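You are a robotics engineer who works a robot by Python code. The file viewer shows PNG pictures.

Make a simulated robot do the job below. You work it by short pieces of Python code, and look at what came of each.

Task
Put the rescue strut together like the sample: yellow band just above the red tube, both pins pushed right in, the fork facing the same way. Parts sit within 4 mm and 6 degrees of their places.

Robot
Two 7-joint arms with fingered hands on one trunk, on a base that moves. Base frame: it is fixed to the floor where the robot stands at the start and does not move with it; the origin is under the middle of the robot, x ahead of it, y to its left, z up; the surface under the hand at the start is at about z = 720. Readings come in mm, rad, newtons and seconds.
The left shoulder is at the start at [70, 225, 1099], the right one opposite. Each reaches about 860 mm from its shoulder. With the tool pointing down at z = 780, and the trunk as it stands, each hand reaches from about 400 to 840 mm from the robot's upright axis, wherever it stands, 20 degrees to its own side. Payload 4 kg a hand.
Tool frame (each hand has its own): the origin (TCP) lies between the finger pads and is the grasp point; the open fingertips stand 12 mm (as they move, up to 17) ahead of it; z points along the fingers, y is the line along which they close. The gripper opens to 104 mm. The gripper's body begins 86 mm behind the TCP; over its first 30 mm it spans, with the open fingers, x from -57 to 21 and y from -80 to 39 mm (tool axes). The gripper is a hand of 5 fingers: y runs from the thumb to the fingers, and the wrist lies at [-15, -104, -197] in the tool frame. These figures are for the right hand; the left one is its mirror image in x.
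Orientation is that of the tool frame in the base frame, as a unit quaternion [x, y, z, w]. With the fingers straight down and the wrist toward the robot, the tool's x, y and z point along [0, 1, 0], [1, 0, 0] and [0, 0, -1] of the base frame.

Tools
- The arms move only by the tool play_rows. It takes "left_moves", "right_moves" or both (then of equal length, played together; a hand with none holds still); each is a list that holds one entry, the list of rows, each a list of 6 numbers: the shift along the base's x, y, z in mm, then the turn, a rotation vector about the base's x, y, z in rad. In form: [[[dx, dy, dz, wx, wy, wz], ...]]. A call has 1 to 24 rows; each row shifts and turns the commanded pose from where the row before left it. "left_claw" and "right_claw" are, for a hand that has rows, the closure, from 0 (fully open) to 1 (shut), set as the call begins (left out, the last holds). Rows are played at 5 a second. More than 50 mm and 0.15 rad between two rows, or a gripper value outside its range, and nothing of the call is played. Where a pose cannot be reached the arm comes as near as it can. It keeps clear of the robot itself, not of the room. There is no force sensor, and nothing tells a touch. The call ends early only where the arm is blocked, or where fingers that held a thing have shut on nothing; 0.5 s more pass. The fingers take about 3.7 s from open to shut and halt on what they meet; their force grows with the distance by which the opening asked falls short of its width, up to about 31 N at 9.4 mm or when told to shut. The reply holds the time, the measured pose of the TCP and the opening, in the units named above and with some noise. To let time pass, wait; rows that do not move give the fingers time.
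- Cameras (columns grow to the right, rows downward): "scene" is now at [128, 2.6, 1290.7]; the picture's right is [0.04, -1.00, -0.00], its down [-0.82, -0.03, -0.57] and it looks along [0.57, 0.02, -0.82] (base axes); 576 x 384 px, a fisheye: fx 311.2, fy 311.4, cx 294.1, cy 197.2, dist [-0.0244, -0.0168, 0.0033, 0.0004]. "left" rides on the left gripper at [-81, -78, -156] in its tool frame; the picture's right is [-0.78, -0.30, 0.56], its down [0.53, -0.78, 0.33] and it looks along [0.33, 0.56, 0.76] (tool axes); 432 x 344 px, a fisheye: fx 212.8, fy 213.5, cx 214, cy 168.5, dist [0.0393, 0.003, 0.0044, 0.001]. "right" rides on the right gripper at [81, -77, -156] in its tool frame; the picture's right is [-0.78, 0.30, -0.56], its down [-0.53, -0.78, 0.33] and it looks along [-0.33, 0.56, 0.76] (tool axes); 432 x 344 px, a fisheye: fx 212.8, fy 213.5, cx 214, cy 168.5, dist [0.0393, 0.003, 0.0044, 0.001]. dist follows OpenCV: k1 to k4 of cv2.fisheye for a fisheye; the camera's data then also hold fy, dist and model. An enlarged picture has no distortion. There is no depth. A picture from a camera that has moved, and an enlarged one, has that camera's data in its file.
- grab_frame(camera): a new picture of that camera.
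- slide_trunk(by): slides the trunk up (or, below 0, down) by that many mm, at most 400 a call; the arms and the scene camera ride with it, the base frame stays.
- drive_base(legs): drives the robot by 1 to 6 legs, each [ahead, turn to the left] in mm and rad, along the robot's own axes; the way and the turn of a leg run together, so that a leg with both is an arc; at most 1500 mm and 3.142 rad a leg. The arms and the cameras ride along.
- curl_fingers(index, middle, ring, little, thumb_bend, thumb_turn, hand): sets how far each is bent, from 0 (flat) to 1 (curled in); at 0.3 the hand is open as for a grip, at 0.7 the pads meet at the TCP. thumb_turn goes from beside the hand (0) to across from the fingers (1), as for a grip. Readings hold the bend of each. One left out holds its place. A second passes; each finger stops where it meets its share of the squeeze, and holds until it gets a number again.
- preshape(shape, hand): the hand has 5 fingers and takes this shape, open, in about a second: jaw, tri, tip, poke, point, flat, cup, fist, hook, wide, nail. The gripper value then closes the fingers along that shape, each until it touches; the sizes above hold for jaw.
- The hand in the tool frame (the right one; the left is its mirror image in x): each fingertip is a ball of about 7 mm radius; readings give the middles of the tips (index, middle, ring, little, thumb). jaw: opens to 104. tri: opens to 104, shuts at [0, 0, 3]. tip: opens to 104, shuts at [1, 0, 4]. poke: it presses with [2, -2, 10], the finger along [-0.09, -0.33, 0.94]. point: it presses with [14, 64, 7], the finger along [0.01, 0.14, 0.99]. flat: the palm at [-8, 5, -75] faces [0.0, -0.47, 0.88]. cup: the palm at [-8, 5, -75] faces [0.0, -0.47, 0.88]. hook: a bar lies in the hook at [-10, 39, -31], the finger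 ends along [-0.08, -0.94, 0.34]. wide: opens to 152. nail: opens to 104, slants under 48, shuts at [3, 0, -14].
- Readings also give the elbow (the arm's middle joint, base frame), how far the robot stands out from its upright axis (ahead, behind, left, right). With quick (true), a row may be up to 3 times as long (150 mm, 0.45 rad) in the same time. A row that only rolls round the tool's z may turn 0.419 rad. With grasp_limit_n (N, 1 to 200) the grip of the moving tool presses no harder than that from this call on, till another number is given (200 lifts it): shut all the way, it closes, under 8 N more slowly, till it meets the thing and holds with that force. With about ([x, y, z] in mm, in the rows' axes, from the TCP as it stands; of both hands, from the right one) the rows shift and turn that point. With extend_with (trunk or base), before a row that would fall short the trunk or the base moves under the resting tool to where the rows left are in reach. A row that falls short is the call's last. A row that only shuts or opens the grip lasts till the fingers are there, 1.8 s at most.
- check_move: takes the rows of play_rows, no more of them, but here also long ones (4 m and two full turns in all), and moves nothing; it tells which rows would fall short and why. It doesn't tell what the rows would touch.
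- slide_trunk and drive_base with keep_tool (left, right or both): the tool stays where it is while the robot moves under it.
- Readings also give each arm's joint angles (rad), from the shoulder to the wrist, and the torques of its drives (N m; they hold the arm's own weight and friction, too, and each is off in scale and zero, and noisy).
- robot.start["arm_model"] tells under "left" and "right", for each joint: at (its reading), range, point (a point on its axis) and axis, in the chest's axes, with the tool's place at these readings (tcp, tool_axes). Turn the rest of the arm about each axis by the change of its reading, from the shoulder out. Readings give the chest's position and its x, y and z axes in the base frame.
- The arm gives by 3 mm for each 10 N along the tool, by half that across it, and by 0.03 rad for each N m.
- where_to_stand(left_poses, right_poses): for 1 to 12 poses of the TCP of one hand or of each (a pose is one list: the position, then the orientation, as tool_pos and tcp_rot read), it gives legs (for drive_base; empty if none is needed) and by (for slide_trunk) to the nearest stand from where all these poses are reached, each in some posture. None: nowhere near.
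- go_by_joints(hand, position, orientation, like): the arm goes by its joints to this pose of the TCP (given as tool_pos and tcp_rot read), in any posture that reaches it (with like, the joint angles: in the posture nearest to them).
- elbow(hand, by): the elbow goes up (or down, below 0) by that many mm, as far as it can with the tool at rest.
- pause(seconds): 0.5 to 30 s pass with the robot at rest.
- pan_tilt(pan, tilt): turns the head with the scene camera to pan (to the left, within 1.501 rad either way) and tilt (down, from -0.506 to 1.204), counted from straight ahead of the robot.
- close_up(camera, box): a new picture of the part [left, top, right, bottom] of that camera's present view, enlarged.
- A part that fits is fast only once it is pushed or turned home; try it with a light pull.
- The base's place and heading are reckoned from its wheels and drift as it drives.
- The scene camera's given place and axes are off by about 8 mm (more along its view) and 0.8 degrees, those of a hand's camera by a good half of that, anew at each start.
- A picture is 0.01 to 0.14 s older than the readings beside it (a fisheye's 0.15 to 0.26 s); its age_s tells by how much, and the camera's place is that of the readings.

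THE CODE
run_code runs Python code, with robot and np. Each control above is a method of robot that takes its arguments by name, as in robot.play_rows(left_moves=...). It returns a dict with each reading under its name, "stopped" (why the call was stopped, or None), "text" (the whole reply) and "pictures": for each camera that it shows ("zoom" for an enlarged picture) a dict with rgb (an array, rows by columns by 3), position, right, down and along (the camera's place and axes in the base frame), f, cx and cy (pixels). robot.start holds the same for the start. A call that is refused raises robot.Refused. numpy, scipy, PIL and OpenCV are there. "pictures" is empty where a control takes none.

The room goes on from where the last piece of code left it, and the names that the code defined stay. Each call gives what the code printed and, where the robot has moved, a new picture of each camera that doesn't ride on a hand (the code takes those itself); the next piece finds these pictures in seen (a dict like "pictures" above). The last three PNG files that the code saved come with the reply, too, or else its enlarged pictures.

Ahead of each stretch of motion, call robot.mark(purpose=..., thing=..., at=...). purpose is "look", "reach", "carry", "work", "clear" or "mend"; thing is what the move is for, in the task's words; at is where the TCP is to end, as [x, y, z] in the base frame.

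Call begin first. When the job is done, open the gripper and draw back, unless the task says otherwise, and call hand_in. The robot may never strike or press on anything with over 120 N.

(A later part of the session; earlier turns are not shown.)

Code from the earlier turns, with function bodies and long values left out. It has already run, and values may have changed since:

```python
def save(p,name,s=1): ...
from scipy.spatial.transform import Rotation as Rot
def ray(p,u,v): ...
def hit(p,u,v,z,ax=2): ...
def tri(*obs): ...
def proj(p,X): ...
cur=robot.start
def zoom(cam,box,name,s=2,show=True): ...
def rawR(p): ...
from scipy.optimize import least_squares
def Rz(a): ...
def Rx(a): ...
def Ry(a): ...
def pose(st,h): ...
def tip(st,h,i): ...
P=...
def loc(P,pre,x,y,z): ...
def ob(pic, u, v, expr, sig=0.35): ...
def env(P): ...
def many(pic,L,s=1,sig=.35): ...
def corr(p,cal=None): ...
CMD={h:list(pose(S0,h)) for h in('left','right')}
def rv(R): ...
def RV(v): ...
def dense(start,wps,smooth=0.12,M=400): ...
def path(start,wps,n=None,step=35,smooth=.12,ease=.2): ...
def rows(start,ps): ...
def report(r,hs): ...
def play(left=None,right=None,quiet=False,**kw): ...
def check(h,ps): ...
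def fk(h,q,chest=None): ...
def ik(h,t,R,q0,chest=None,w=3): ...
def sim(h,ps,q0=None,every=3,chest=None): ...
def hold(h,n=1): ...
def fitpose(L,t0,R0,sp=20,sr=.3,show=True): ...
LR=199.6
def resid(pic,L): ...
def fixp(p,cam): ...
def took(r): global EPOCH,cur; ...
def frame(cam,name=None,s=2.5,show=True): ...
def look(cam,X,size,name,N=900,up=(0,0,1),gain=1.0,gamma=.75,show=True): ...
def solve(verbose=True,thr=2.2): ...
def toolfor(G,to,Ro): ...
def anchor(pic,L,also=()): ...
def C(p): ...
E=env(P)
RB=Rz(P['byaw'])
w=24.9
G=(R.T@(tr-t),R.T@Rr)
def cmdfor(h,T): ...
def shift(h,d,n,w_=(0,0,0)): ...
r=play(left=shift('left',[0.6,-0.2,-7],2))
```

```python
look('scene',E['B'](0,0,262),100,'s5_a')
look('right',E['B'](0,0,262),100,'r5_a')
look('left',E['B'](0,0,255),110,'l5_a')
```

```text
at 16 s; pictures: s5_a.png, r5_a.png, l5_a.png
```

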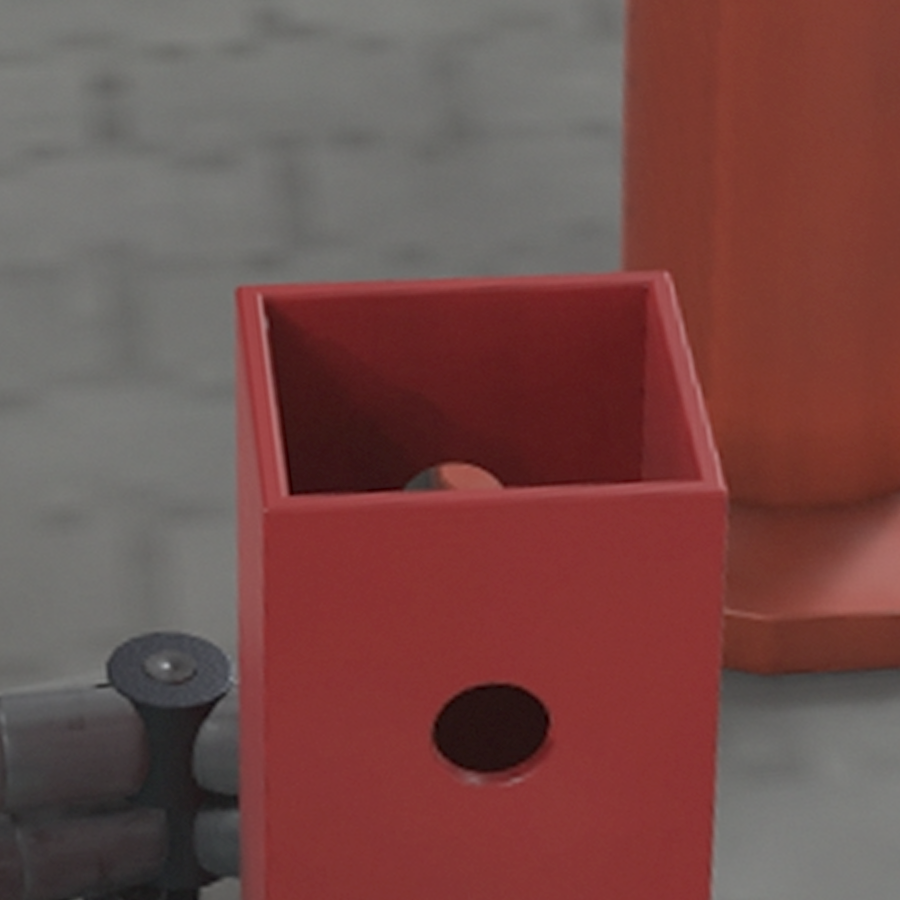

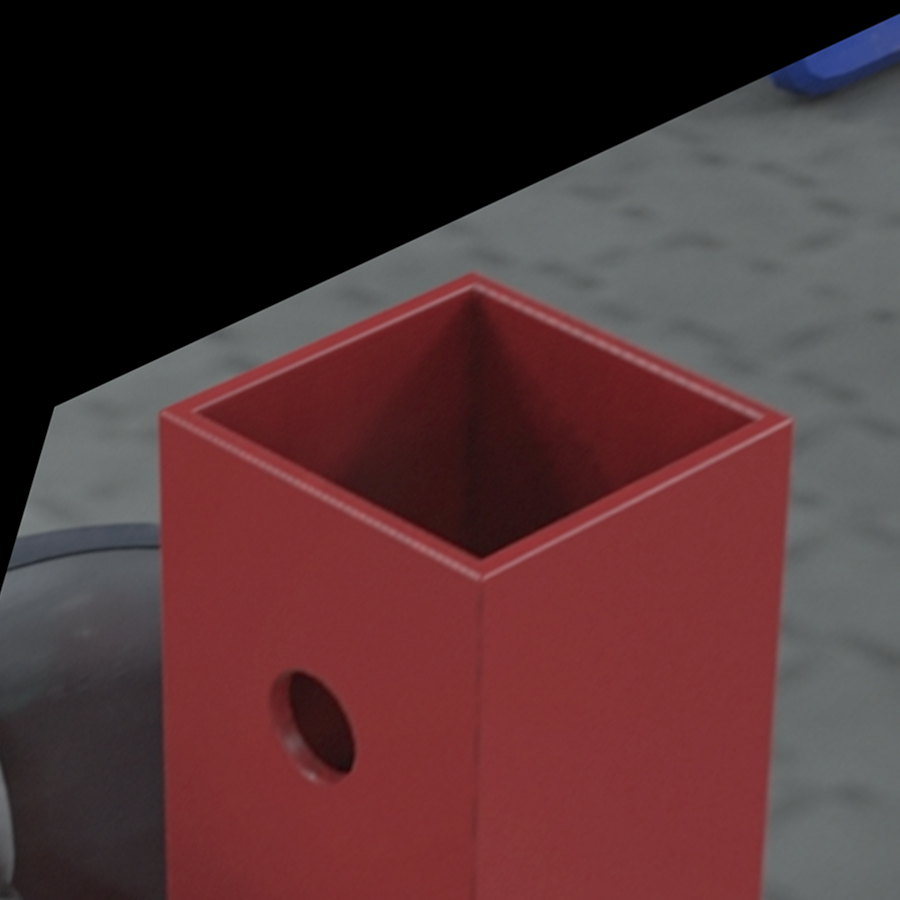

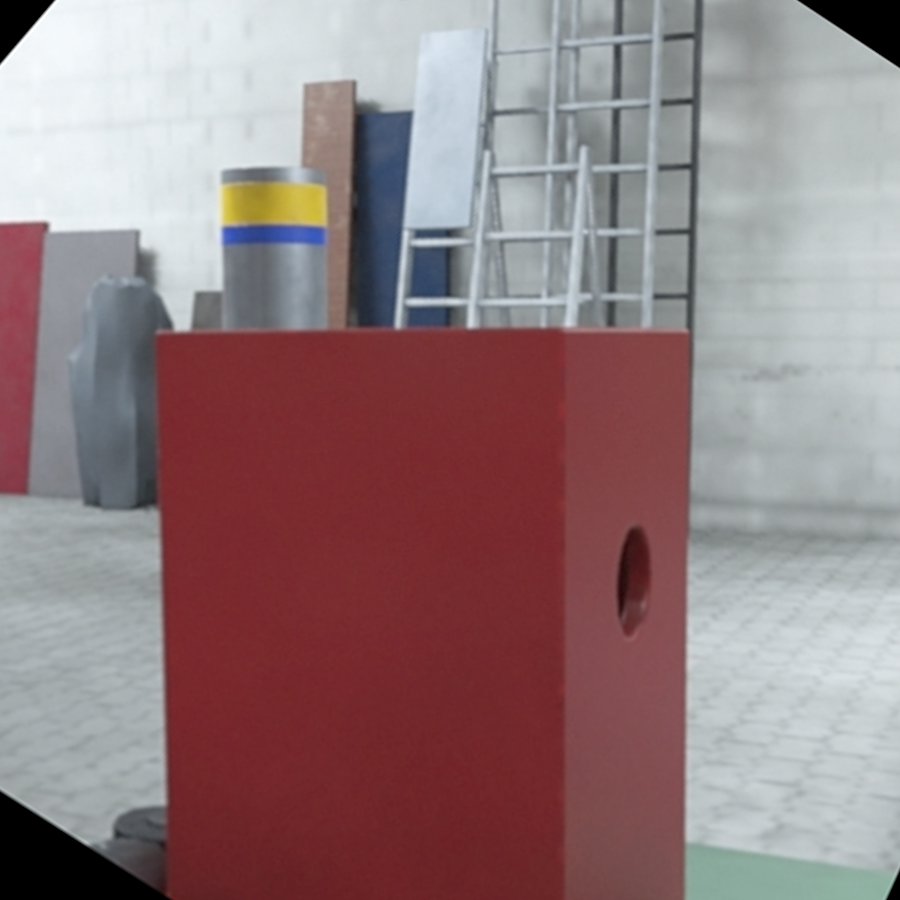

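```python
anchor('s5_b',[(211,766,'B(-si,si,sh)'),(161,277,'B(si,si,sh)'),(146,818,'B(-so,so,sh)'),(996,757,'B(-so,-so,sh)'),(94,246,'B(so,so,sh)')],['s5_a'])
anchor('r5_b',[(135,498,'B(-si,si,sh)'),(950,498,'B(si,-si,sh)'),(63,498,'B(-so,so,sh)'),(546,866,'B(-so,-so,sh)'),(1028,496,'B(so,-so,sh)'),(304,899,'B(-so,0,hh)')],['r5_a'])
anchor('l5_b',[(685,309,'B(-so,-so,sh)'),(574,895,'B(-so,0,hh)'),(945,541,'B(lx1,-ly,ph)')],['l5_a'])
t,R=pose(cur,'left')
tr,Rr=fitpose([('s5_b',228,765,(-w,w,0)),('s5_b',922,717,(-w,-w,0)),('s5_b',580,456,(-w,0,29.8)),
('r5_b',146,506,(-w,w,0)),('r5_b',547,808,(-w,-w,0)),('r5_b',938,508,(w,-w,0)),('r5_b',337,430,(-w,0,29.8)),
('l5_b',604,345,(-w,-w,0)),('l5_b',498,309,(-w,0,29.8)),
('s5_a',235,287,(w,w,LR)),('s5_a',669,270,(w,-w,LR)),('s5_a',727,489,(-w,-w,LR)),('s5_a',264,509,(-w,w,LR)),('s5_a',491.5,735,(-w,0,LR-29.8)),
('r5_a',159,411,(-w,w,LR)),('r5_a',474,271,(w,w,LR)),('r5_a',795,419,(w,-w,LR)),('r5_a',481,581,(-w,-w,LR)),('r5_a',312,727,(-w,0,LR-29.8)),
('l5_a',156,331,(w,w,LR)),('l5_a',565,328,(-w,w,LR)),('l5_a',688,329,(-w,-w,LR)),('l5_a',634,581,(-w,0,LR-29.8))],t+R@G[0],R@G[1])
print('rel',RB.T@(tr-E['B'](0,0,P['sh'])),rv(Rr@RB.T))
G2=(R.T@(tr-t),R.T@Rr); print(G2,rv(G2[1]@G[1].T))
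```

```text
s5_b shift [-0.196 -0.359 -0.187] spread [0.23 0.44 0.32 0.34 0.24]
r5_b shift [1.079 0.348 0.928] spread [0.07 0.35 0.29 0.2  0.1  0.2 ]
l5_b shift [-0.796  0.342 -0.389] spread [0.19 0.21 0.07]
res mm [0.58 1.2  0.51 0.83 1.01 0.91 0.52 1.45 0.47 0.39 0.23 0.14 0.19 0.37 0.56 0.74 0.7  0.46 0.36 0.3  0.28 0.43 0.21] sd [0.133 0.132 0.086 0.001 0.001 0.003]
rel [-0.154 -0.392 -2.108] [0.014 0.009 0.006]
(array([119.861,  -6.511,  -2.623]), array([[ 0.019, -0.004, -1.   ],
       [ 1.   , -0.013,  0.019],
       [-0.013, -1.   ,  0.004]])) [-0.007  0.011 -0.014]
at 16 s; pictures: none, as the robot has not moved
```

```python
def fitpose(L,t0,R0,sp=20,sr=.3,show=True):
    # item: pic,u,v,X[,dir]; with dir the pixel lies anywhere on the line X+s*dir
    rs=[(ray(C(l[0]),l[1],l[2]),np.array(l[3],float),np.array(l[4],float) if len(l)>4 else None) for l in L]
    def f(x):
        R=RV(x[3:])@R0; out=[]
        for (o,d),X,e in rs:
            w=t0+x[:3]+R@X-o
            if e is None: out.append((w-d*(w@d))/.3)
            else:
                n=np.cross(d,R@e); n/=np.linalg.norm(n); out.append(n*(w@n)/.3)
        return np.r_[np.concatenate(out),x[:3]/sp,x[3:]/sr]
    s=least_squares(f,np.zeros(6),x_scale='jac')
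    sd=np.sqrt(np.diag(np.linalg.inv(s.jac.T@s.jac)))
    if show: print('res mm',np.round(np.linalg.norm(s.fun[:-6].reshape(-1,3),axis=1)*.3,2),'sd',sd)
    return t0+s.x[:3],RV(s.x[3:])@R0
Z=(0,0,1)
tr,Rr=fitpose([('s5_b',228,765,(-w,w,0),Z),('s5_b',920,700,(-w,-w,0),Z),('s5_b',580,456,(-w,0,29.8)),
('r5_b',146,500,(-w,w,0),Z),('r5_b',547,790,(-w,-w,0),Z),('r5_b',938,500,(w,-w,0),Z),('r5_b',337,430,(-w,0,29.8)),
('l5_b',603,330,(-w,-w,0),Z),('l5_b',385,700,(-w,w,0),Z),('l5_b',498,309,(-w,0,29.8)),
('s5_a',235,287,(w,w,LR)),('s5_a',669,270,(w,-w,LR)),('s5_a',727,489,(-w,-w,LR)),('s5_a',264,509,(-w,w,LR)),('s5_a',491.5,735,(-w,0,LR-29.8)),
('r5_a',159,411,(-w,w,LR)),('r5_a',474,271,(w,w,LR)),('r5_a',795,419,(w,-w,LR)),('r5_a',481,581,(-w,-w,LR)),('r5_a',312,727,(-w,0,LR-29.8)),
('l5_a',156,331,(w,w,LR)),('l5_a',565,328,(-w,w,LR)),('l5_a',688,329,(-w,-w,LR)),('l5_a',634,581,(-w,0,LR-29.8))],t+R@G[0],R@G[1])
print('rel',RB.T@(tr-E['B'](0,0,P['sh'])),rv(Rr@RB.T))
G2=(R.T@(tr-t),R.T@Rr); print(G2,rv(G2[1]@G[1].T))
```

```text
res mm [0.01 0.13 0.07 0.15 0.1  0.22 0.21 0.02 0.04 0.07 0.14 0.16 0.22 0.06 0.19 0.39 0.36 0.41 0.34 0.23 0.37 0.24 0.48 0.28] sd [0.142 0.15  0.093 0.001 0.001 0.003]
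rel [-0.741 -0.526 -2.434] [0.014 0.012 0.003]
(array([120.18 ,  -7.1  ,  -2.482]), array([[ 0.023, -0.003, -1.   ],
       [ 1.   , -0.01 ,  0.023],
       [-0.01 , -1.   ,  0.003]])) [-0.004  0.011 -0.018]
at 16 s; pictures: none, as the robot has not moved
```

```python
r=play(left=shift('left',[0,1.5,2.5],2,(-.008,-.014,0)));print(r['left_fingertips'])
look('scene',E['B'](-15,0,78),100,'s4_b',N=800)
look('right',E['B'](-10,-10,78),110,'r4_b',N=800)
look('left',E['B'](-28,0,75),90,'l4_b',N=800)
```

```text
t 17.1 stopped None chest [1.3, 0.1, 1099.0] base [0.5, 1.0, 0.002]
left [658.6 -63.9 909.5] err [-1.919 -0.187  3.216] [-0.001  0.002  0.007] open 34.7 
  q [0.632, 0.14, -0.508, 1.279, 1.623, -0.538, 0.398] elbow [277.5, 260.6, 846.8] 
  tq [15.6, -2.08, 3.33, 6.45, 0.48, 0.03, -0.22]
[[-5.3, 26.0, 4.2], [10.8, 25.4, 4.1], [27.0, 26.2, -0.3], [42.5, 25.0, -11.6], [-0.9, -33.1, 2.8]]
at 17 s; pictures: scene, s4_b.png, r4_b.png, l4_b.png
```

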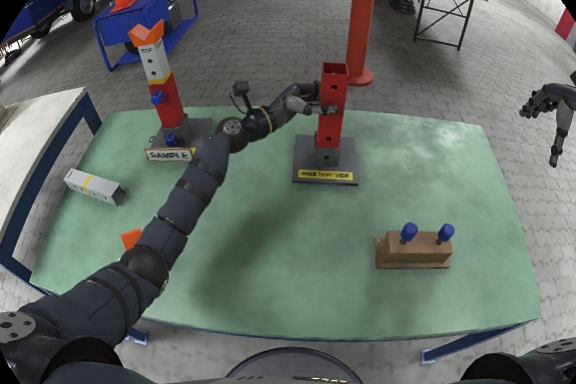

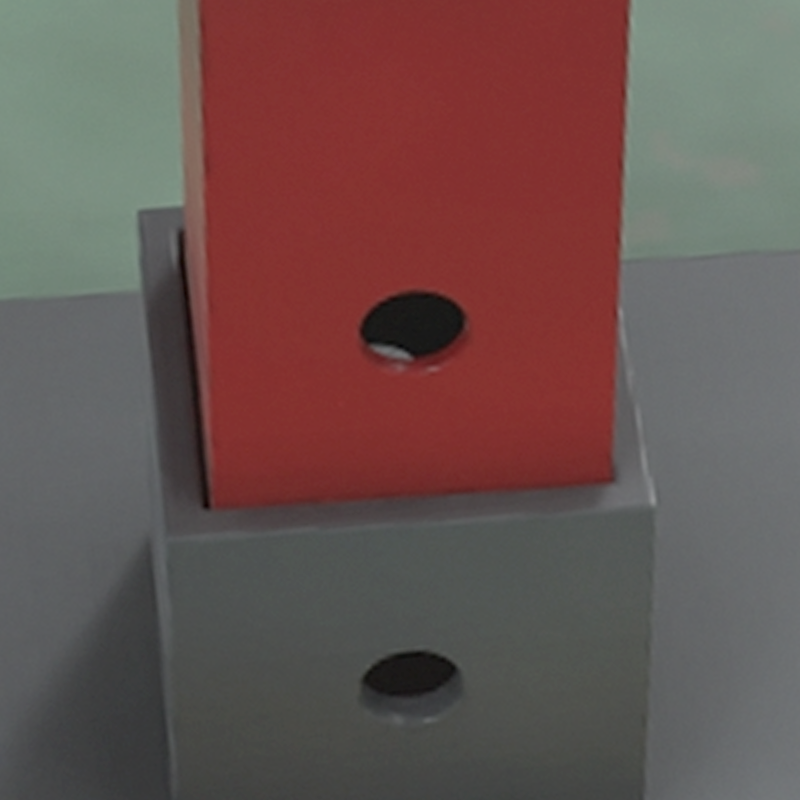

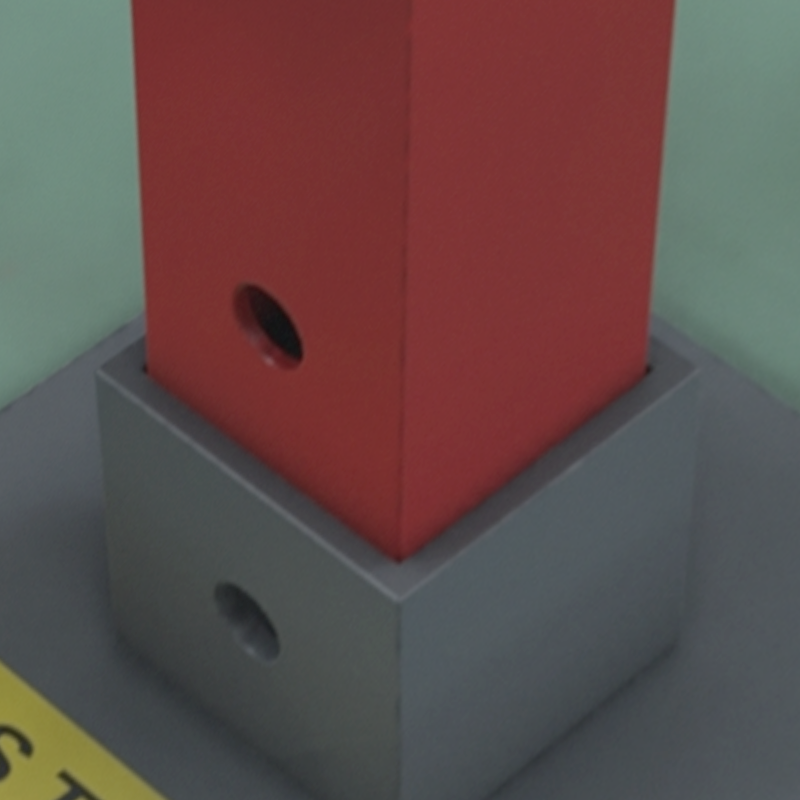

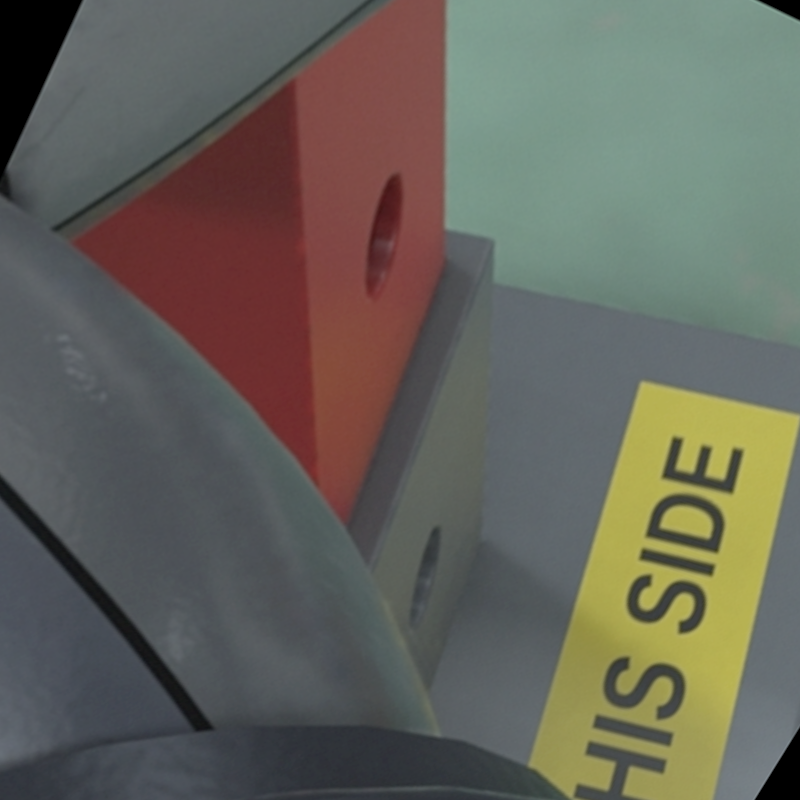

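```python
r=play(left=shift('left',[2.8,2.2,0.5],3));print(r['left_fingertips'])
look('scene',E['B'](-15,0,78),100,'s4_b',N=800)
look('right',E['B'](-10,-10,78),110,'r4_b',N=800)
look('left',E['B'](-28,0,75),90,'l4_b',N=800)
```

```text
t 18.3 stopped None chest [1.6, 0.1, 1099.0] base [0.5, 1.0, 0.002]
left [661.6 -60.5 908.1] err [-1.719  1.013  1.316] [0.001 0.002 0.005] open 34.7 
  q [0.637, 0.136, -0.499, 1.262, 1.639, -0.55, 0.375] elbow [279.6, 260.2, 846.2] 
  tq [18.53, -2.8, 5.32, 8.93, 0.93, 0.99, -0.2]
[[-5.3, 26.0, 4.2], [10.8, 25.4, 4.1], [27.2, 24.7, 0.0], [43.3, 24.4, -12.2], [-0.9, -33.1, 2.8]]
at 18 s; pictures: scene, s4_b.png, r4_b.png, l4_b.png
```

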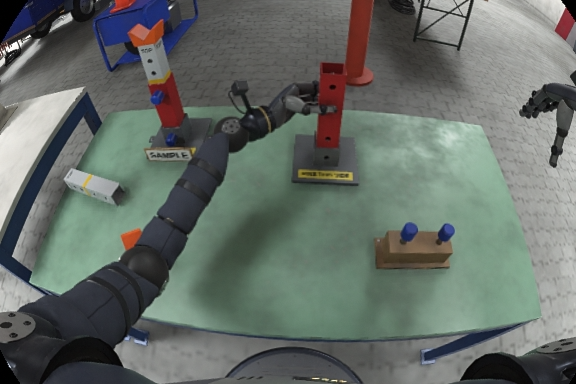

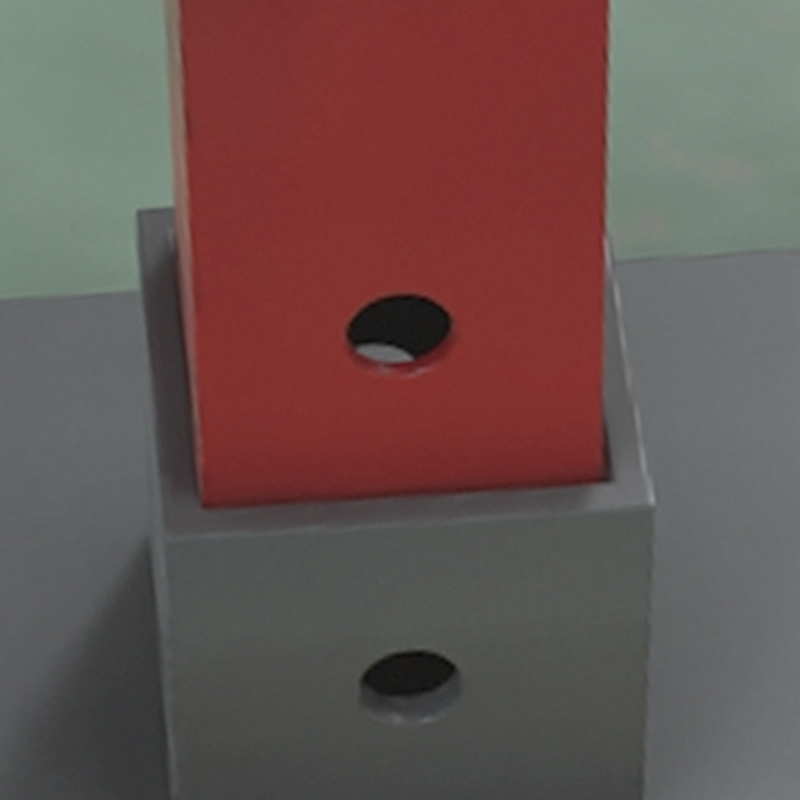

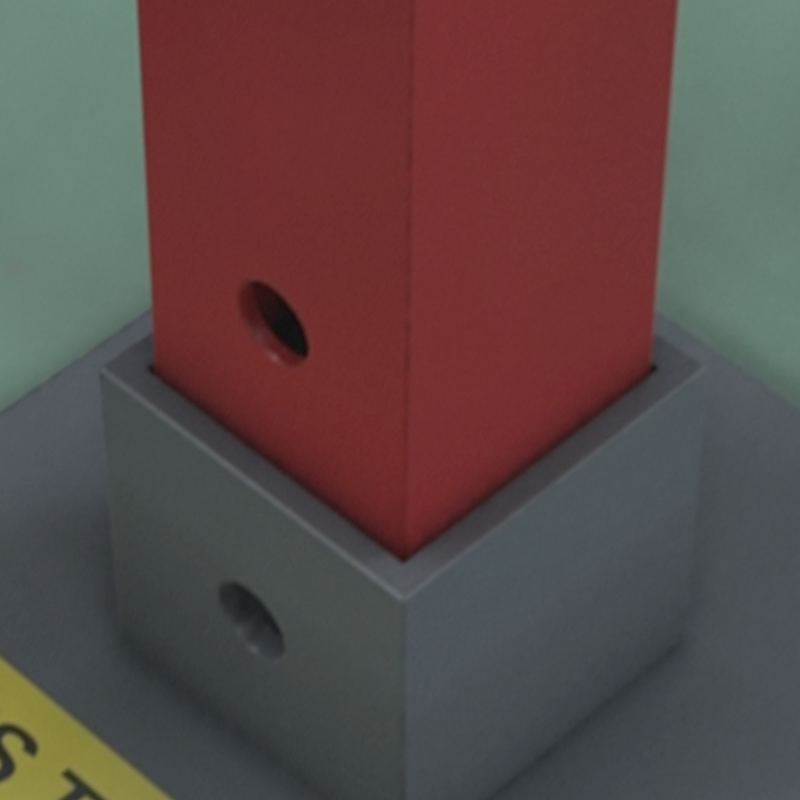

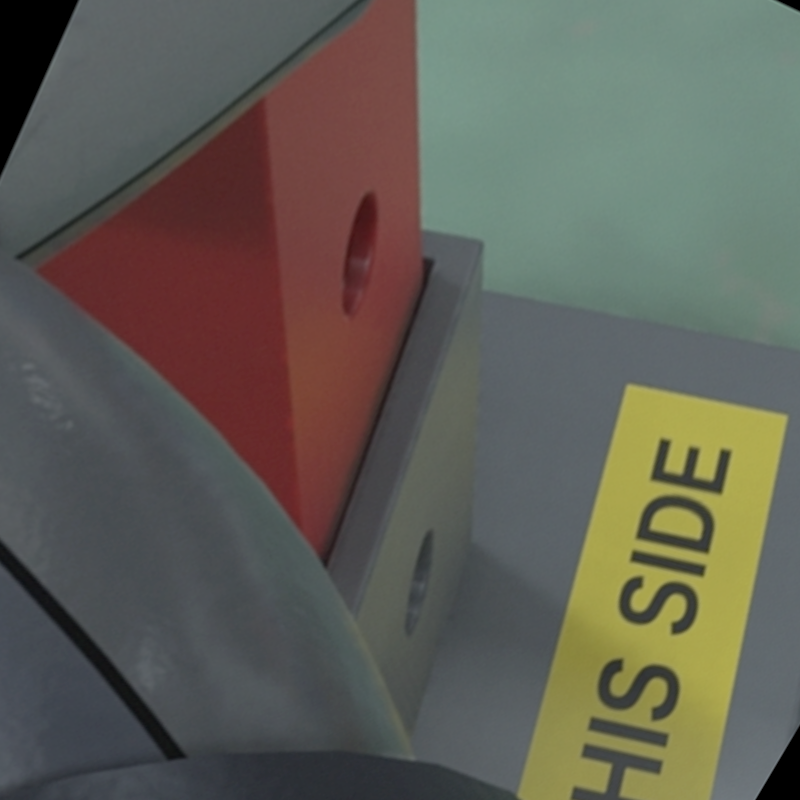

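```python
c0=CMD['left']
r=play(left=[(c0[0]+d,c0[1]) for d in np.array([[-.3,-.6,-2],[-.8,-1.3,-6],[-1.2,-1.6,-10]])]);print(r['left_fingertips'])
look('scene',E['B'](-15,0,78),100,'s4_b',N=600)
look('left',E['B'](-28,0,75),90,'l4_b',N=600)
```

```text
t 19.3 stopped None chest [1.5, 0.2, 1099.0] base [0.5, 1.0, 0.002]
left [661.2 -62.4 896.4] err [-0.919  0.713 -0.384] [-0.001 -0.     0.005] open 35.1 
  q [0.62, 0.124, -0.485, 1.246, 1.66, -0.553, 0.325] elbow [274.1, 256.5, 842.4] 
  tq [18.63, -2.87, 4.45, 7.89, 0.91, 0.54, -0.17]
[[-4.8, 26.5, 4.5], [10.8, 25.4, 4.1], [27.2, 24.7, 0.0], [42.0, 25.3, -12.4], [0.2, -32.9, 2.8]]
at 19 s; pictures: scene, s4_b.png, l4_b.png
```

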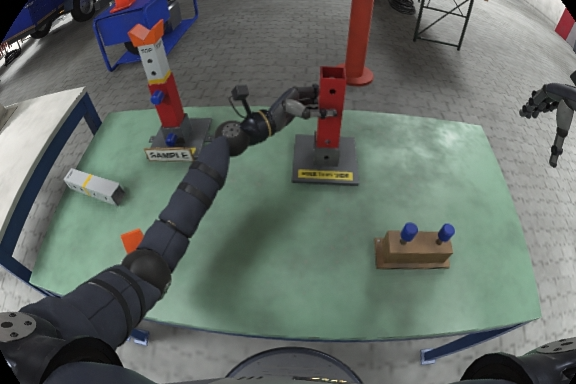

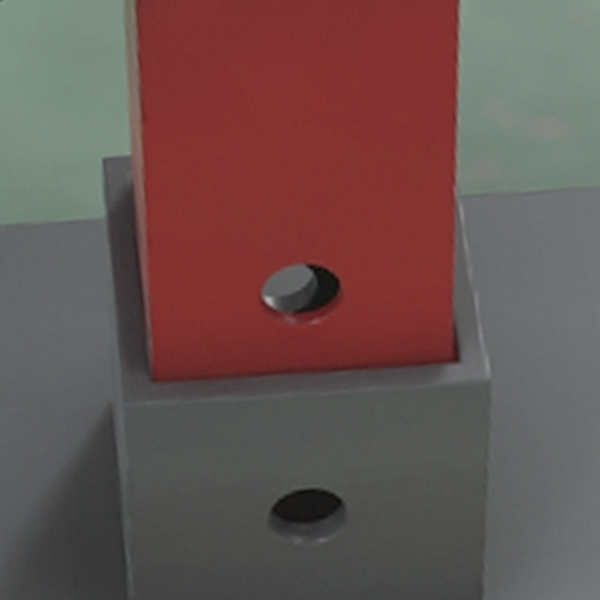

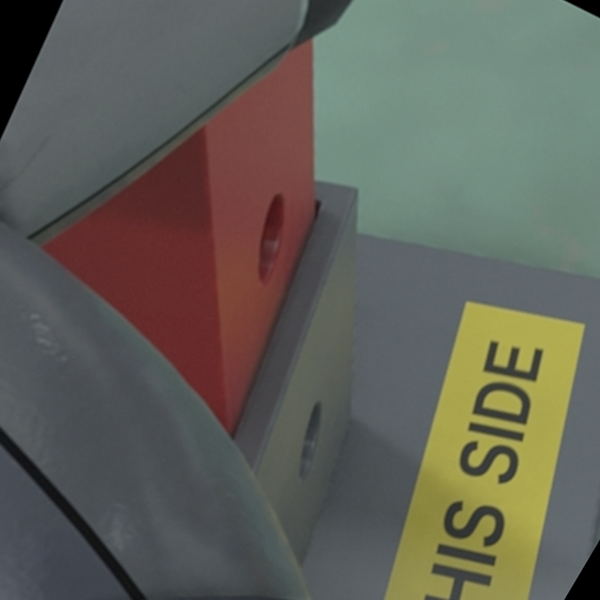

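```python
r=play(left=shift('left',[-.6,-.8,-48.5],6));print(r['left_fingertips'])
look('scene',E['B'](0,0,120),260,'s6_a',N=1100)
look('right',E['B'](0,0,120),260,'r6_a',N=1100)
look('left',E['B'](-50,0,60),170,'l6_b',N=900)
```

```text
t 20.9 stopped None chest [0.8, 0.5, 1099.2] base [0.5, 1.0, 0.002]
left [659.2 -64.  851.7] err [-2.319 -0.087  3.416] [-0.003 -0.006  0.005] open 35.1 
  q [0.574, 0.054, -0.41, 1.122, 1.758, -0.607, 0.084] elbow [266.5, 233.1, 831.4] 
  tq [14.42, -2.91, 1.25, 6.65, 0.13, -0.23, -0.22]
[[-4.8, 26.5, 4.5], [10.8, 25.4, 4.1], [27.4, 24.9, -0.7], [42.0, 25.3, -12.4], [0.2, -32.9, 2.8]]
at 21 s; pictures: scene, s6_a.png, r6_a.png, l6_b.png
```

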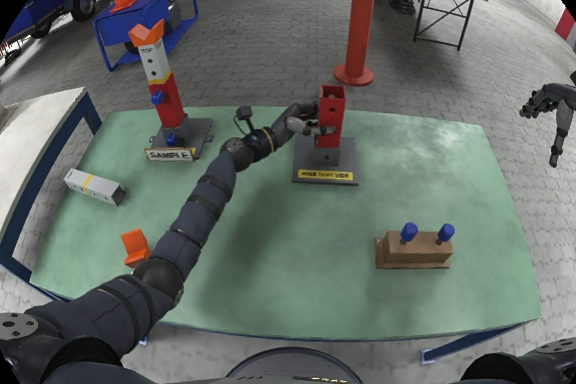

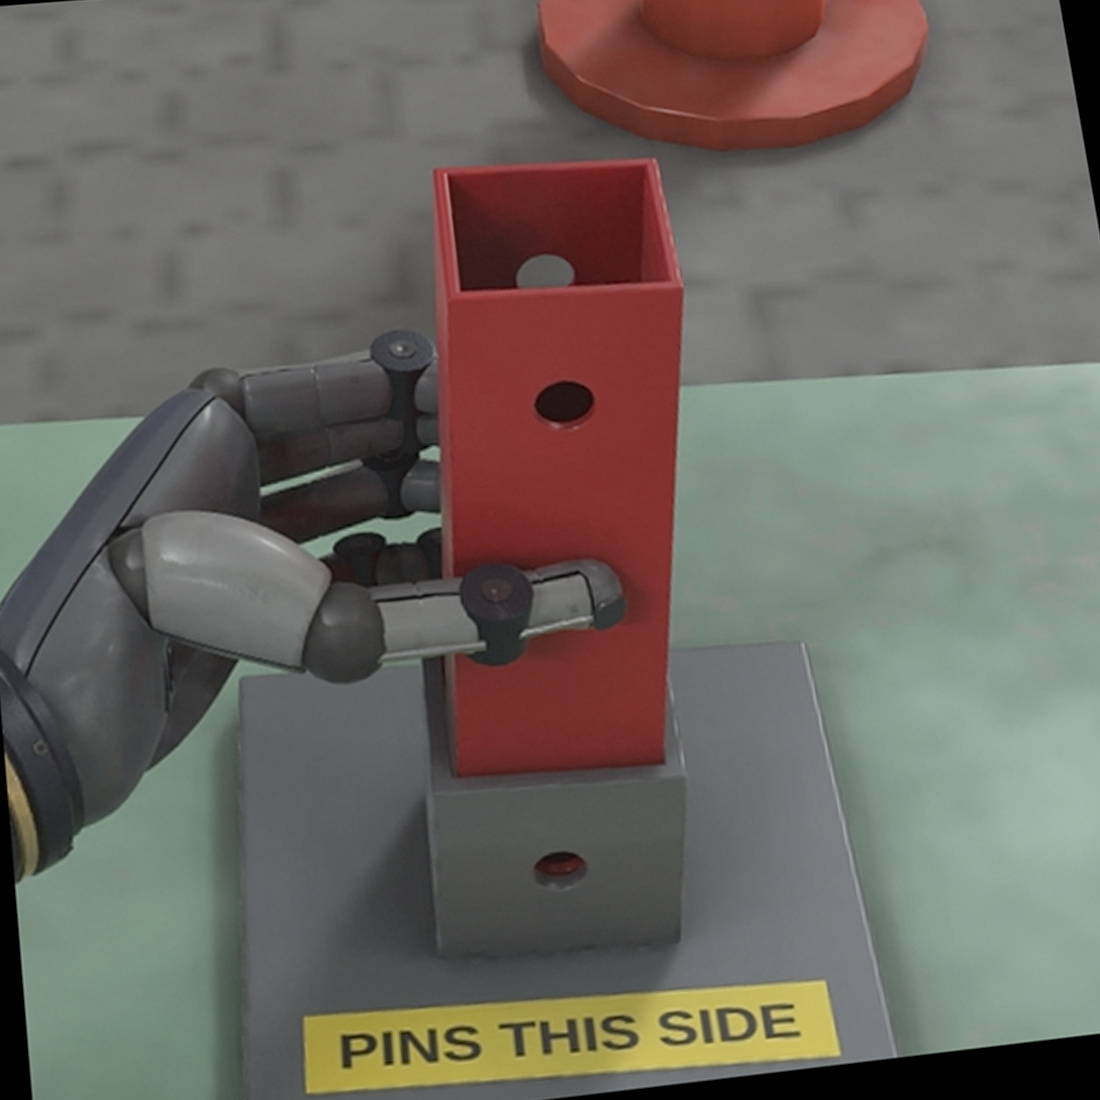

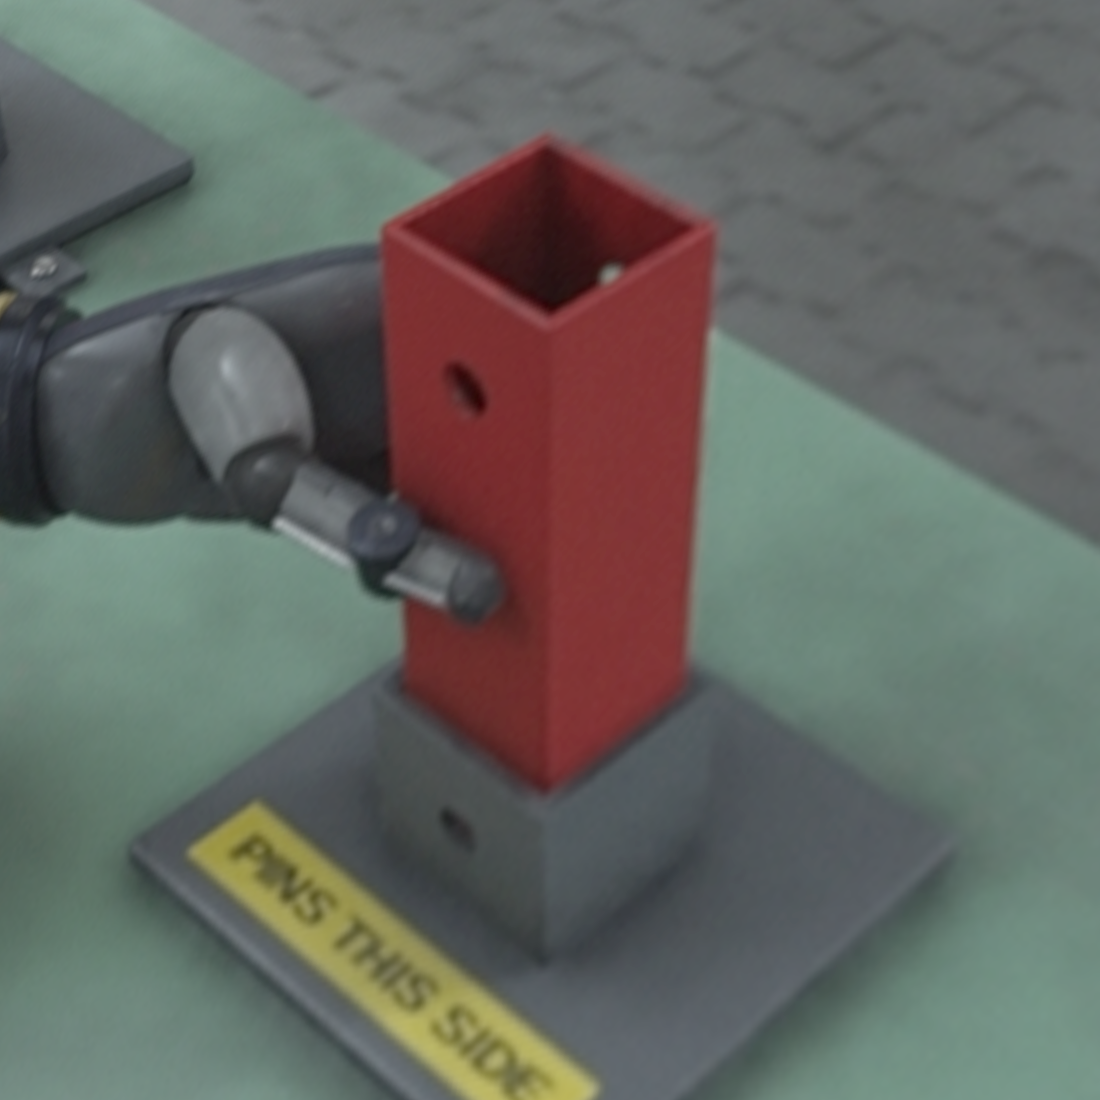

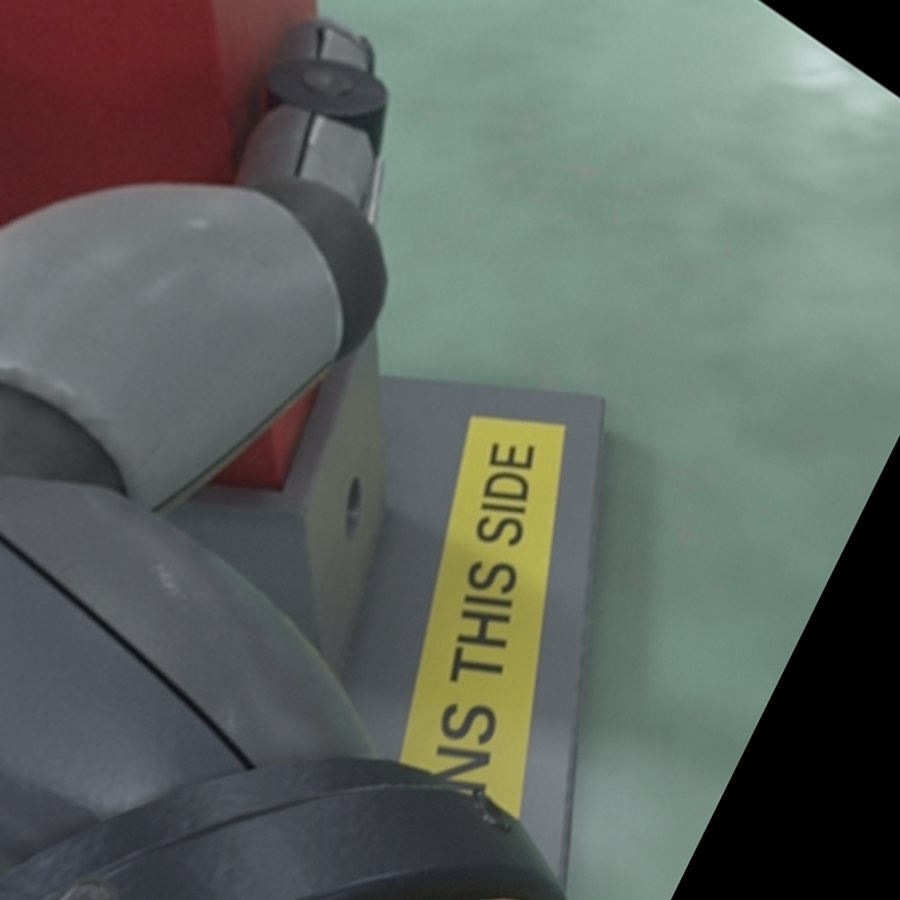

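```python
b1=np.radians(25); phi1=np.radians(22)
def Rpin(dirn,ydir,b):
    # tool axes for pin pointing along dirn, closing line ydir; pin dir in tool = (-sin b,0,cos b)
    d=np.array(dirn,float);y=np.array(ydir,float);y=y-d*(y@d);y/=np.linalg.norm(y)
    return np.c_[np.cross(y,d),y,d]@Ry(b)
psi=np.radians(65)
Rk=Rpin([0,0,-1],[np.cos(psi),np.sin(psi),0],b1); print(Rk.T@[0,0,-1])
Ri=Rpin(RB@[1,0,0],RB@[0,np.cos(phi1),-np.sin(phi1)],b1)
K0=np.array([P['k0x'],P['k0y'],P['tz']+97]); gp=np.array([-1,0,3.])
Tk=(K0-Rk@gp,Rk)
Tpre=(E['B'](-P['so']-13-95,0,P['hh'])-Ri@gp,Ri); Tin=(E['B'](-P['so']-13,0,P['hh'])-Ri@gp,Ri)
pa=path(CMD['right'],[(Tk[0]+[0,0,45],Rk)],step=40); print(len(pa)); q=sim('right',pa,every=4)
pb=path(Tk,[(Tk[0]+[0,0,80],Rk),(Tpre[0]+[-10,0,60],Ri),Tpre],n=24); q=sim('right',pb,q,every=4)
q=sim('right',path(Tpre,[Tin],n=3),q)
check('right',[pa[-1],Tk,(Tk[0]+[0,0,80],Rk),(Tpre[0]+[-10,0,60],Ri),Tpre,Tin])
```

```text
[-0.423  0.     0.906]
12
0 [ 0.27  1.91 -0.04  2.04  1.71 -1.04  0.46] e0.0 elb [  61. -536. 1208.] wr [ 349. -423. 1235.]
4 [ 0.01  1.76  0.1   2.08  1.92 -0.98  0.08] e0.0 elb [  90. -548. 1165.] wr [ 369. -412. 1169.]
8 [-0.67  1.93  0.45  2.02  2.36 -0.79 -0.51] e0.0 elb [ 162. -530. 1186.] wr [ 413. -377. 1086.]
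11 [-0.99  2.06  0.63  1.94  2.56 -0.8  -0.82] e0.0 elb [ 218. -510. 1176.] wr [ 441. -344. 1037.]
0 [-1.11  2.08  0.65  1.91  2.57 -0.74 -0.89] e0.0 elb [ 231. -506. 1162.] wr [ 441. -344. 1001.]
4 [-0.89  2.08  0.64  1.99  2.51 -0.8  -0.76] e0.0 elb [ 213. -507. 1194.] wr [ 437. -329. 1074.]
8 [-0.82  2.28  0.55  2.14  2.2  -0.45 -0.67] e0.0 elb [ 246. -467. 1240.] wr [ 411. -260. 1078.]
12 [-0.98  2.39  0.71  2.26  1.05 -0.45  0.16] e0.1 elb [ 286. -441. 1225.] wr [ 377. -198. 1055.]
16 [-1.15  2.57  0.74  2.3   0.34 -0.75  0.51] e2.1 elb [ 336. -393. 1201.] wr [ 347. -150. 1008.]
17 [-1.15  2.57  0.72  2.3   0.23 -0.77  0.51] e17.5 elb [ 336. -393. 1201.] wr [ 343. -154. 1003.]
18 [-1.15  2.57  0.69  2.31  0.12 -0.78  0.49] e32.9 elb [ 336. -393. 1201.] wr [ 341. -159.  997.]
19 [-1.15  2.57  0.65  2.3   0.03 -0.78  0.49] e48.7 elb [ 336. -394. 1200.] wr [ 342. -165.  990.]
20 [-1.15  2.57  0.61  2.28 -0.06 -0.76  0.52] e64.0 elb [ 336. -394. 1199.] wr [ 345. -173.  982.]
21 [-1.15  2.57  0.57  2.26 -0.12 -0.73  0.56] e76.9 elb [ 336. -395. 1199.] wr [ 349. -181.  974.]
22 [-1.15  2.57  0.55  2.25 -0.16 -0.7   0.59] e86.5 elb [ 336. -395. 1199.] wr [ 353. -187.  969.]
23 [-1.15  2.57  0.53  2.24 -0.18 -0.69  0.61] e91.9 elb [ 335. -396. 1198.] wr [ 354. -190.  966.]
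0 [-1.15  2.57  0.55  2.17 -0.17 -0.63  0.61] e94.1 elb [ 336. -395. 1199.] wr [ 376. -192.  967.]
1 [-1.15  2.57  0.57  2.08 -0.17 -0.54  0.62] e99.6 elb [ 336. -395. 1199.] wr [ 403. -196.  971.]
2 [-1.15  2.57  0.58  2.02 -0.17 -0.48  0.62] e106.1 elb [ 336. -395. 1199.] wr [ 423. -199.  974.]
right hand would fall short: row 4, 5, 6 (row 4: joint 1, 2 at its end (1 is at the shoulder); short by 43.0 mm and 0.349 rad; another posture of the arm reaches the last pose; with extend_with the robot looks for a place from which the rows are in reach)
right fingertips at the last pose, as now bent (base frame): [[609.0, -9.0, 734.0], [618.0, -3.0, 747.0], [621.0, 3.0, 763.0], [611.0, 10.0, 784.0], [609.0, -116.0, 783.0]]
at 21 s; pictures: scene
```

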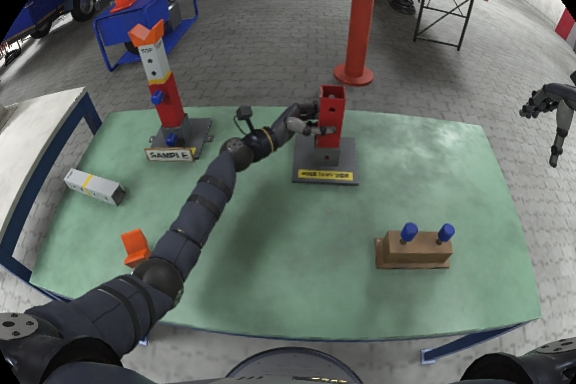

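```python
for seed in ([0.2,0.6,-0.3,1.9,1.2,-1.5,-0.7],[0.1,0.9,-0.5,1.9,1.4,-1.4,-0.7]):
    q,e=ik('right',Tk[0]+[0,0,45],Rk,np.array(seed)); q,e=ik('right',Tk[0]+[0,0,45],Rk,q); print('---',q,e); qpre=q
    q=sim('right',[Tk],q)
    q=sim('right',pb,q,every=4)
    q=sim('right',path(Tpre,[Tin],n=3),q)
```

```text
--- [ 0.423  0.72  -0.151  1.944  1.62  -1.767 -0.275] 6.0748931007759694e-06
0 [ 0.33  0.71 -0.17  1.91  1.55 -1.71 -0.38] e0.0 elb [ 172. -436.  867.] wr [ 441. -344.  992.]
0 [ 0.35  0.71 -0.16  1.91  1.57 -1.72 -0.36] e0.0 elb [ 176. -437.  869.] wr [ 441. -344. 1001.]
4 [ 0.52  0.72 -0.18  1.99  1.62 -1.79 -0.24] e0.0 elb [ 212. -439.  891.] wr [ 437. -329. 1074.]
8 [ 0.57  0.66 -0.33  2.14  1.32 -1.7  -0.42] e0.0 elb [ 228. -423.  887.] wr [ 411. -260. 1078.]
12 [ 0.57  0.62 -0.54  2.26  0.95 -1.57 -0.61] e0.0 elb [ 233. -408.  878.] wr [ 377. -198. 1055.]
16 [ 0.53  0.59 -0.77  2.29  0.52 -1.38 -0.8 ] e0.0 elb [ 226. -395.  863.] wr [ 346. -148. 1007.]
20 [ 0.45  0.56 -0.95  2.19  0.13 -1.1  -0.94] e0.0 elb [ 206. -387.  845.] wr [ 334. -117.  933.]
23 [ 0.4   0.56 -0.98  2.09  0.05 -0.97 -0.93] e0.0 elb [ 193. -385.  837.] wr [ 340. -116.  891.]
0 [ 0.46  0.54 -0.97  2.    0.12 -0.93 -0.96] e0.0 elb [ 210. -379.  843.] wr [ 369. -117.  891.]
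2 [ 0.6   0.49 -0.97  1.79  0.25 -0.84 -1.04] e0.0 elb [ 248. -364.  858.] wr [ 435. -118.  891.]
--- [ 0.489  0.902 -0.34   1.944  1.742 -1.569 -0.297] 1.1001671447379258e-05
0 [ 0.4   0.89 -0.36  1.91  1.68 -1.51 -0.39] e0.0 elb [ 172. -476.  910.] wr [ 441. -344.  992.]
0 [ 0.42  0.89 -0.36  1.91  1.69 -1.52 -0.37] e0.0 elb [ 174. -476.  912.] wr [ 441. -344. 1001.]
4 [ 0.58  0.89 -0.35  1.99  1.73 -1.6  -0.26] e0.0 elb [ 204. -477.  932.] wr [ 437. -329. 1074.]
8 [ 0.65  0.81 -0.49  2.14  1.4  -1.54 -0.39] e0.0 elb [ 227. -457.  924.] wr [ 411. -260. 1078.]
12 [ 0.67  0.73 -0.67  2.26  1.   -1.45 -0.53] e0.0 elb [ 240. -435.  909.] wr [ 377. -198. 1055.]
16 [ 0.63  0.66 -0.89  2.29  0.54 -1.32 -0.69] e0.0 elb [ 240. -414.  889.] wr [ 346. -148. 1007.]
20 [ 0.55  0.61 -1.06  2.19  0.12 -1.09 -0.82] e0.0 elb [ 225. -400.  866.] wr [ 334. -117.  933.]
23 [ 0.49  0.6  -1.09  2.09  0.04 -0.97 -0.81] e0.0 elb [ 212. -397.  856.] wr [ 340. -116.  891.]
0 [ 0.55  0.58 -1.08  2.    0.1  -0.92 -0.84] e0.0 elb [ 227. -392.  861.] wr [ 369. -117.  891.]
2 [ 0.68  0.53 -1.08  1.79  0.24 -0.82 -0.92] e0.0 elb [ 262. -376.  876.] wr [ 435. -118.  891.]
at 21 s; pictures: none, as the robot has not moved
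```

```python
Tk_pre=(Tk[0]+[0,0,65],Rk)
qpre,e=ik('right',*Tk_pre,qpre)
q0=np.array(cur['right_joint angles'])
for s in np.linspace(0,1,7): print(fk('right',q0+(qpre-q0)*s)[0].round())
def goj(h,T,like):
    r=robot.go_by_joints(hand=h,position=[float(x) for x in T[0]],orientation=[float(x) for x in Rot.from_matrix(T[1]).as_quat()],like=[float(x) for x in like])
    CMD[h]=[np.array(T[0]),np.array(T[1])]; took(r); report(r,[h]); return r
robot.mark(purpose='reach',thing='lower pin',at=[float(x) for x in Tk[0]])
goj('right',Tk_pre,qpre)
r=robot.preshape(shape='tri',hand='right'); took(r); report(r,['left','right']); print(r['right_fingertips'],r['right_bend'])
frame('right','r7')
look('right',K0+[0,-20,10],200,'r7_a',N=1000)
look('scene',K0+[0,-20,40],220,'s7_a',N=1000)
```

```text
[ 454. -409. 1044.]
[ 444. -399. 1004.]
[ 435. -376.  967.]
[ 427. -343.  935.]
[ 418. -303.  910.]
[ 409. -257.  894.]
[ 397. -208.  885.]
t 23.4 stopped None chest [0.8, 0.6, 1098.4] base [0.5, 1.0, 0.002]
right [ 397.  -207.3  885.3] err [-0.335  1.118  0.337] [-0.001 -0.002 -0.005] open 103.8 
  q [0.538, 0.911, -0.34, 1.957, 1.772, -1.588, -0.253] elbow [191.7, -482.9, 930.3] 
  tq [11.98, 5.78, 5.86, 3.3, 0.47, 0.57, 0.1]
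t 24.3 stopped None chest [0.8, 0.6, 1098.4] base [0.5, 1.0, 0.002]
left [659.1 -63.8 851.5] err [-2.419  0.113  3.216] [-0.003 -0.006  0.005] open 35.1 
  q [0.576, 0.056, -0.412, 1.126, 1.756, -0.606, 0.089] elbow [266.3, 236.2, 834.6] 
  tq [14.19, -2.91, 0.98, 6.23, 0.09, -0.31, -0.33]
right [ 397.2 -208.3  885.7] err [-0.135  0.118  0.737] [-0.001 -0.002 -0.003] open 102.4 
  q [0.538, 0.911, -0.339, 1.955, 1.773, -1.59, -0.255] elbow [191.7, -482.9, 930.3] 
  tq [11.5, 6.47, 6.01, 3.52, 0.5, 0.56, 0.12]
[[7.8, 57.6, 2.9], [-9.8, 59.7, 3.0], [-24.9, -7.9, -51.1], [-36.8, -9.3, -55.8], [-0.1, -59.5, 3.0]] [0.31, 0.3, 0.92, 0.93, 0.3, 0.97]
at 24 s; pictures: scene, r7.png, r7_a.png, s7_a.png
```

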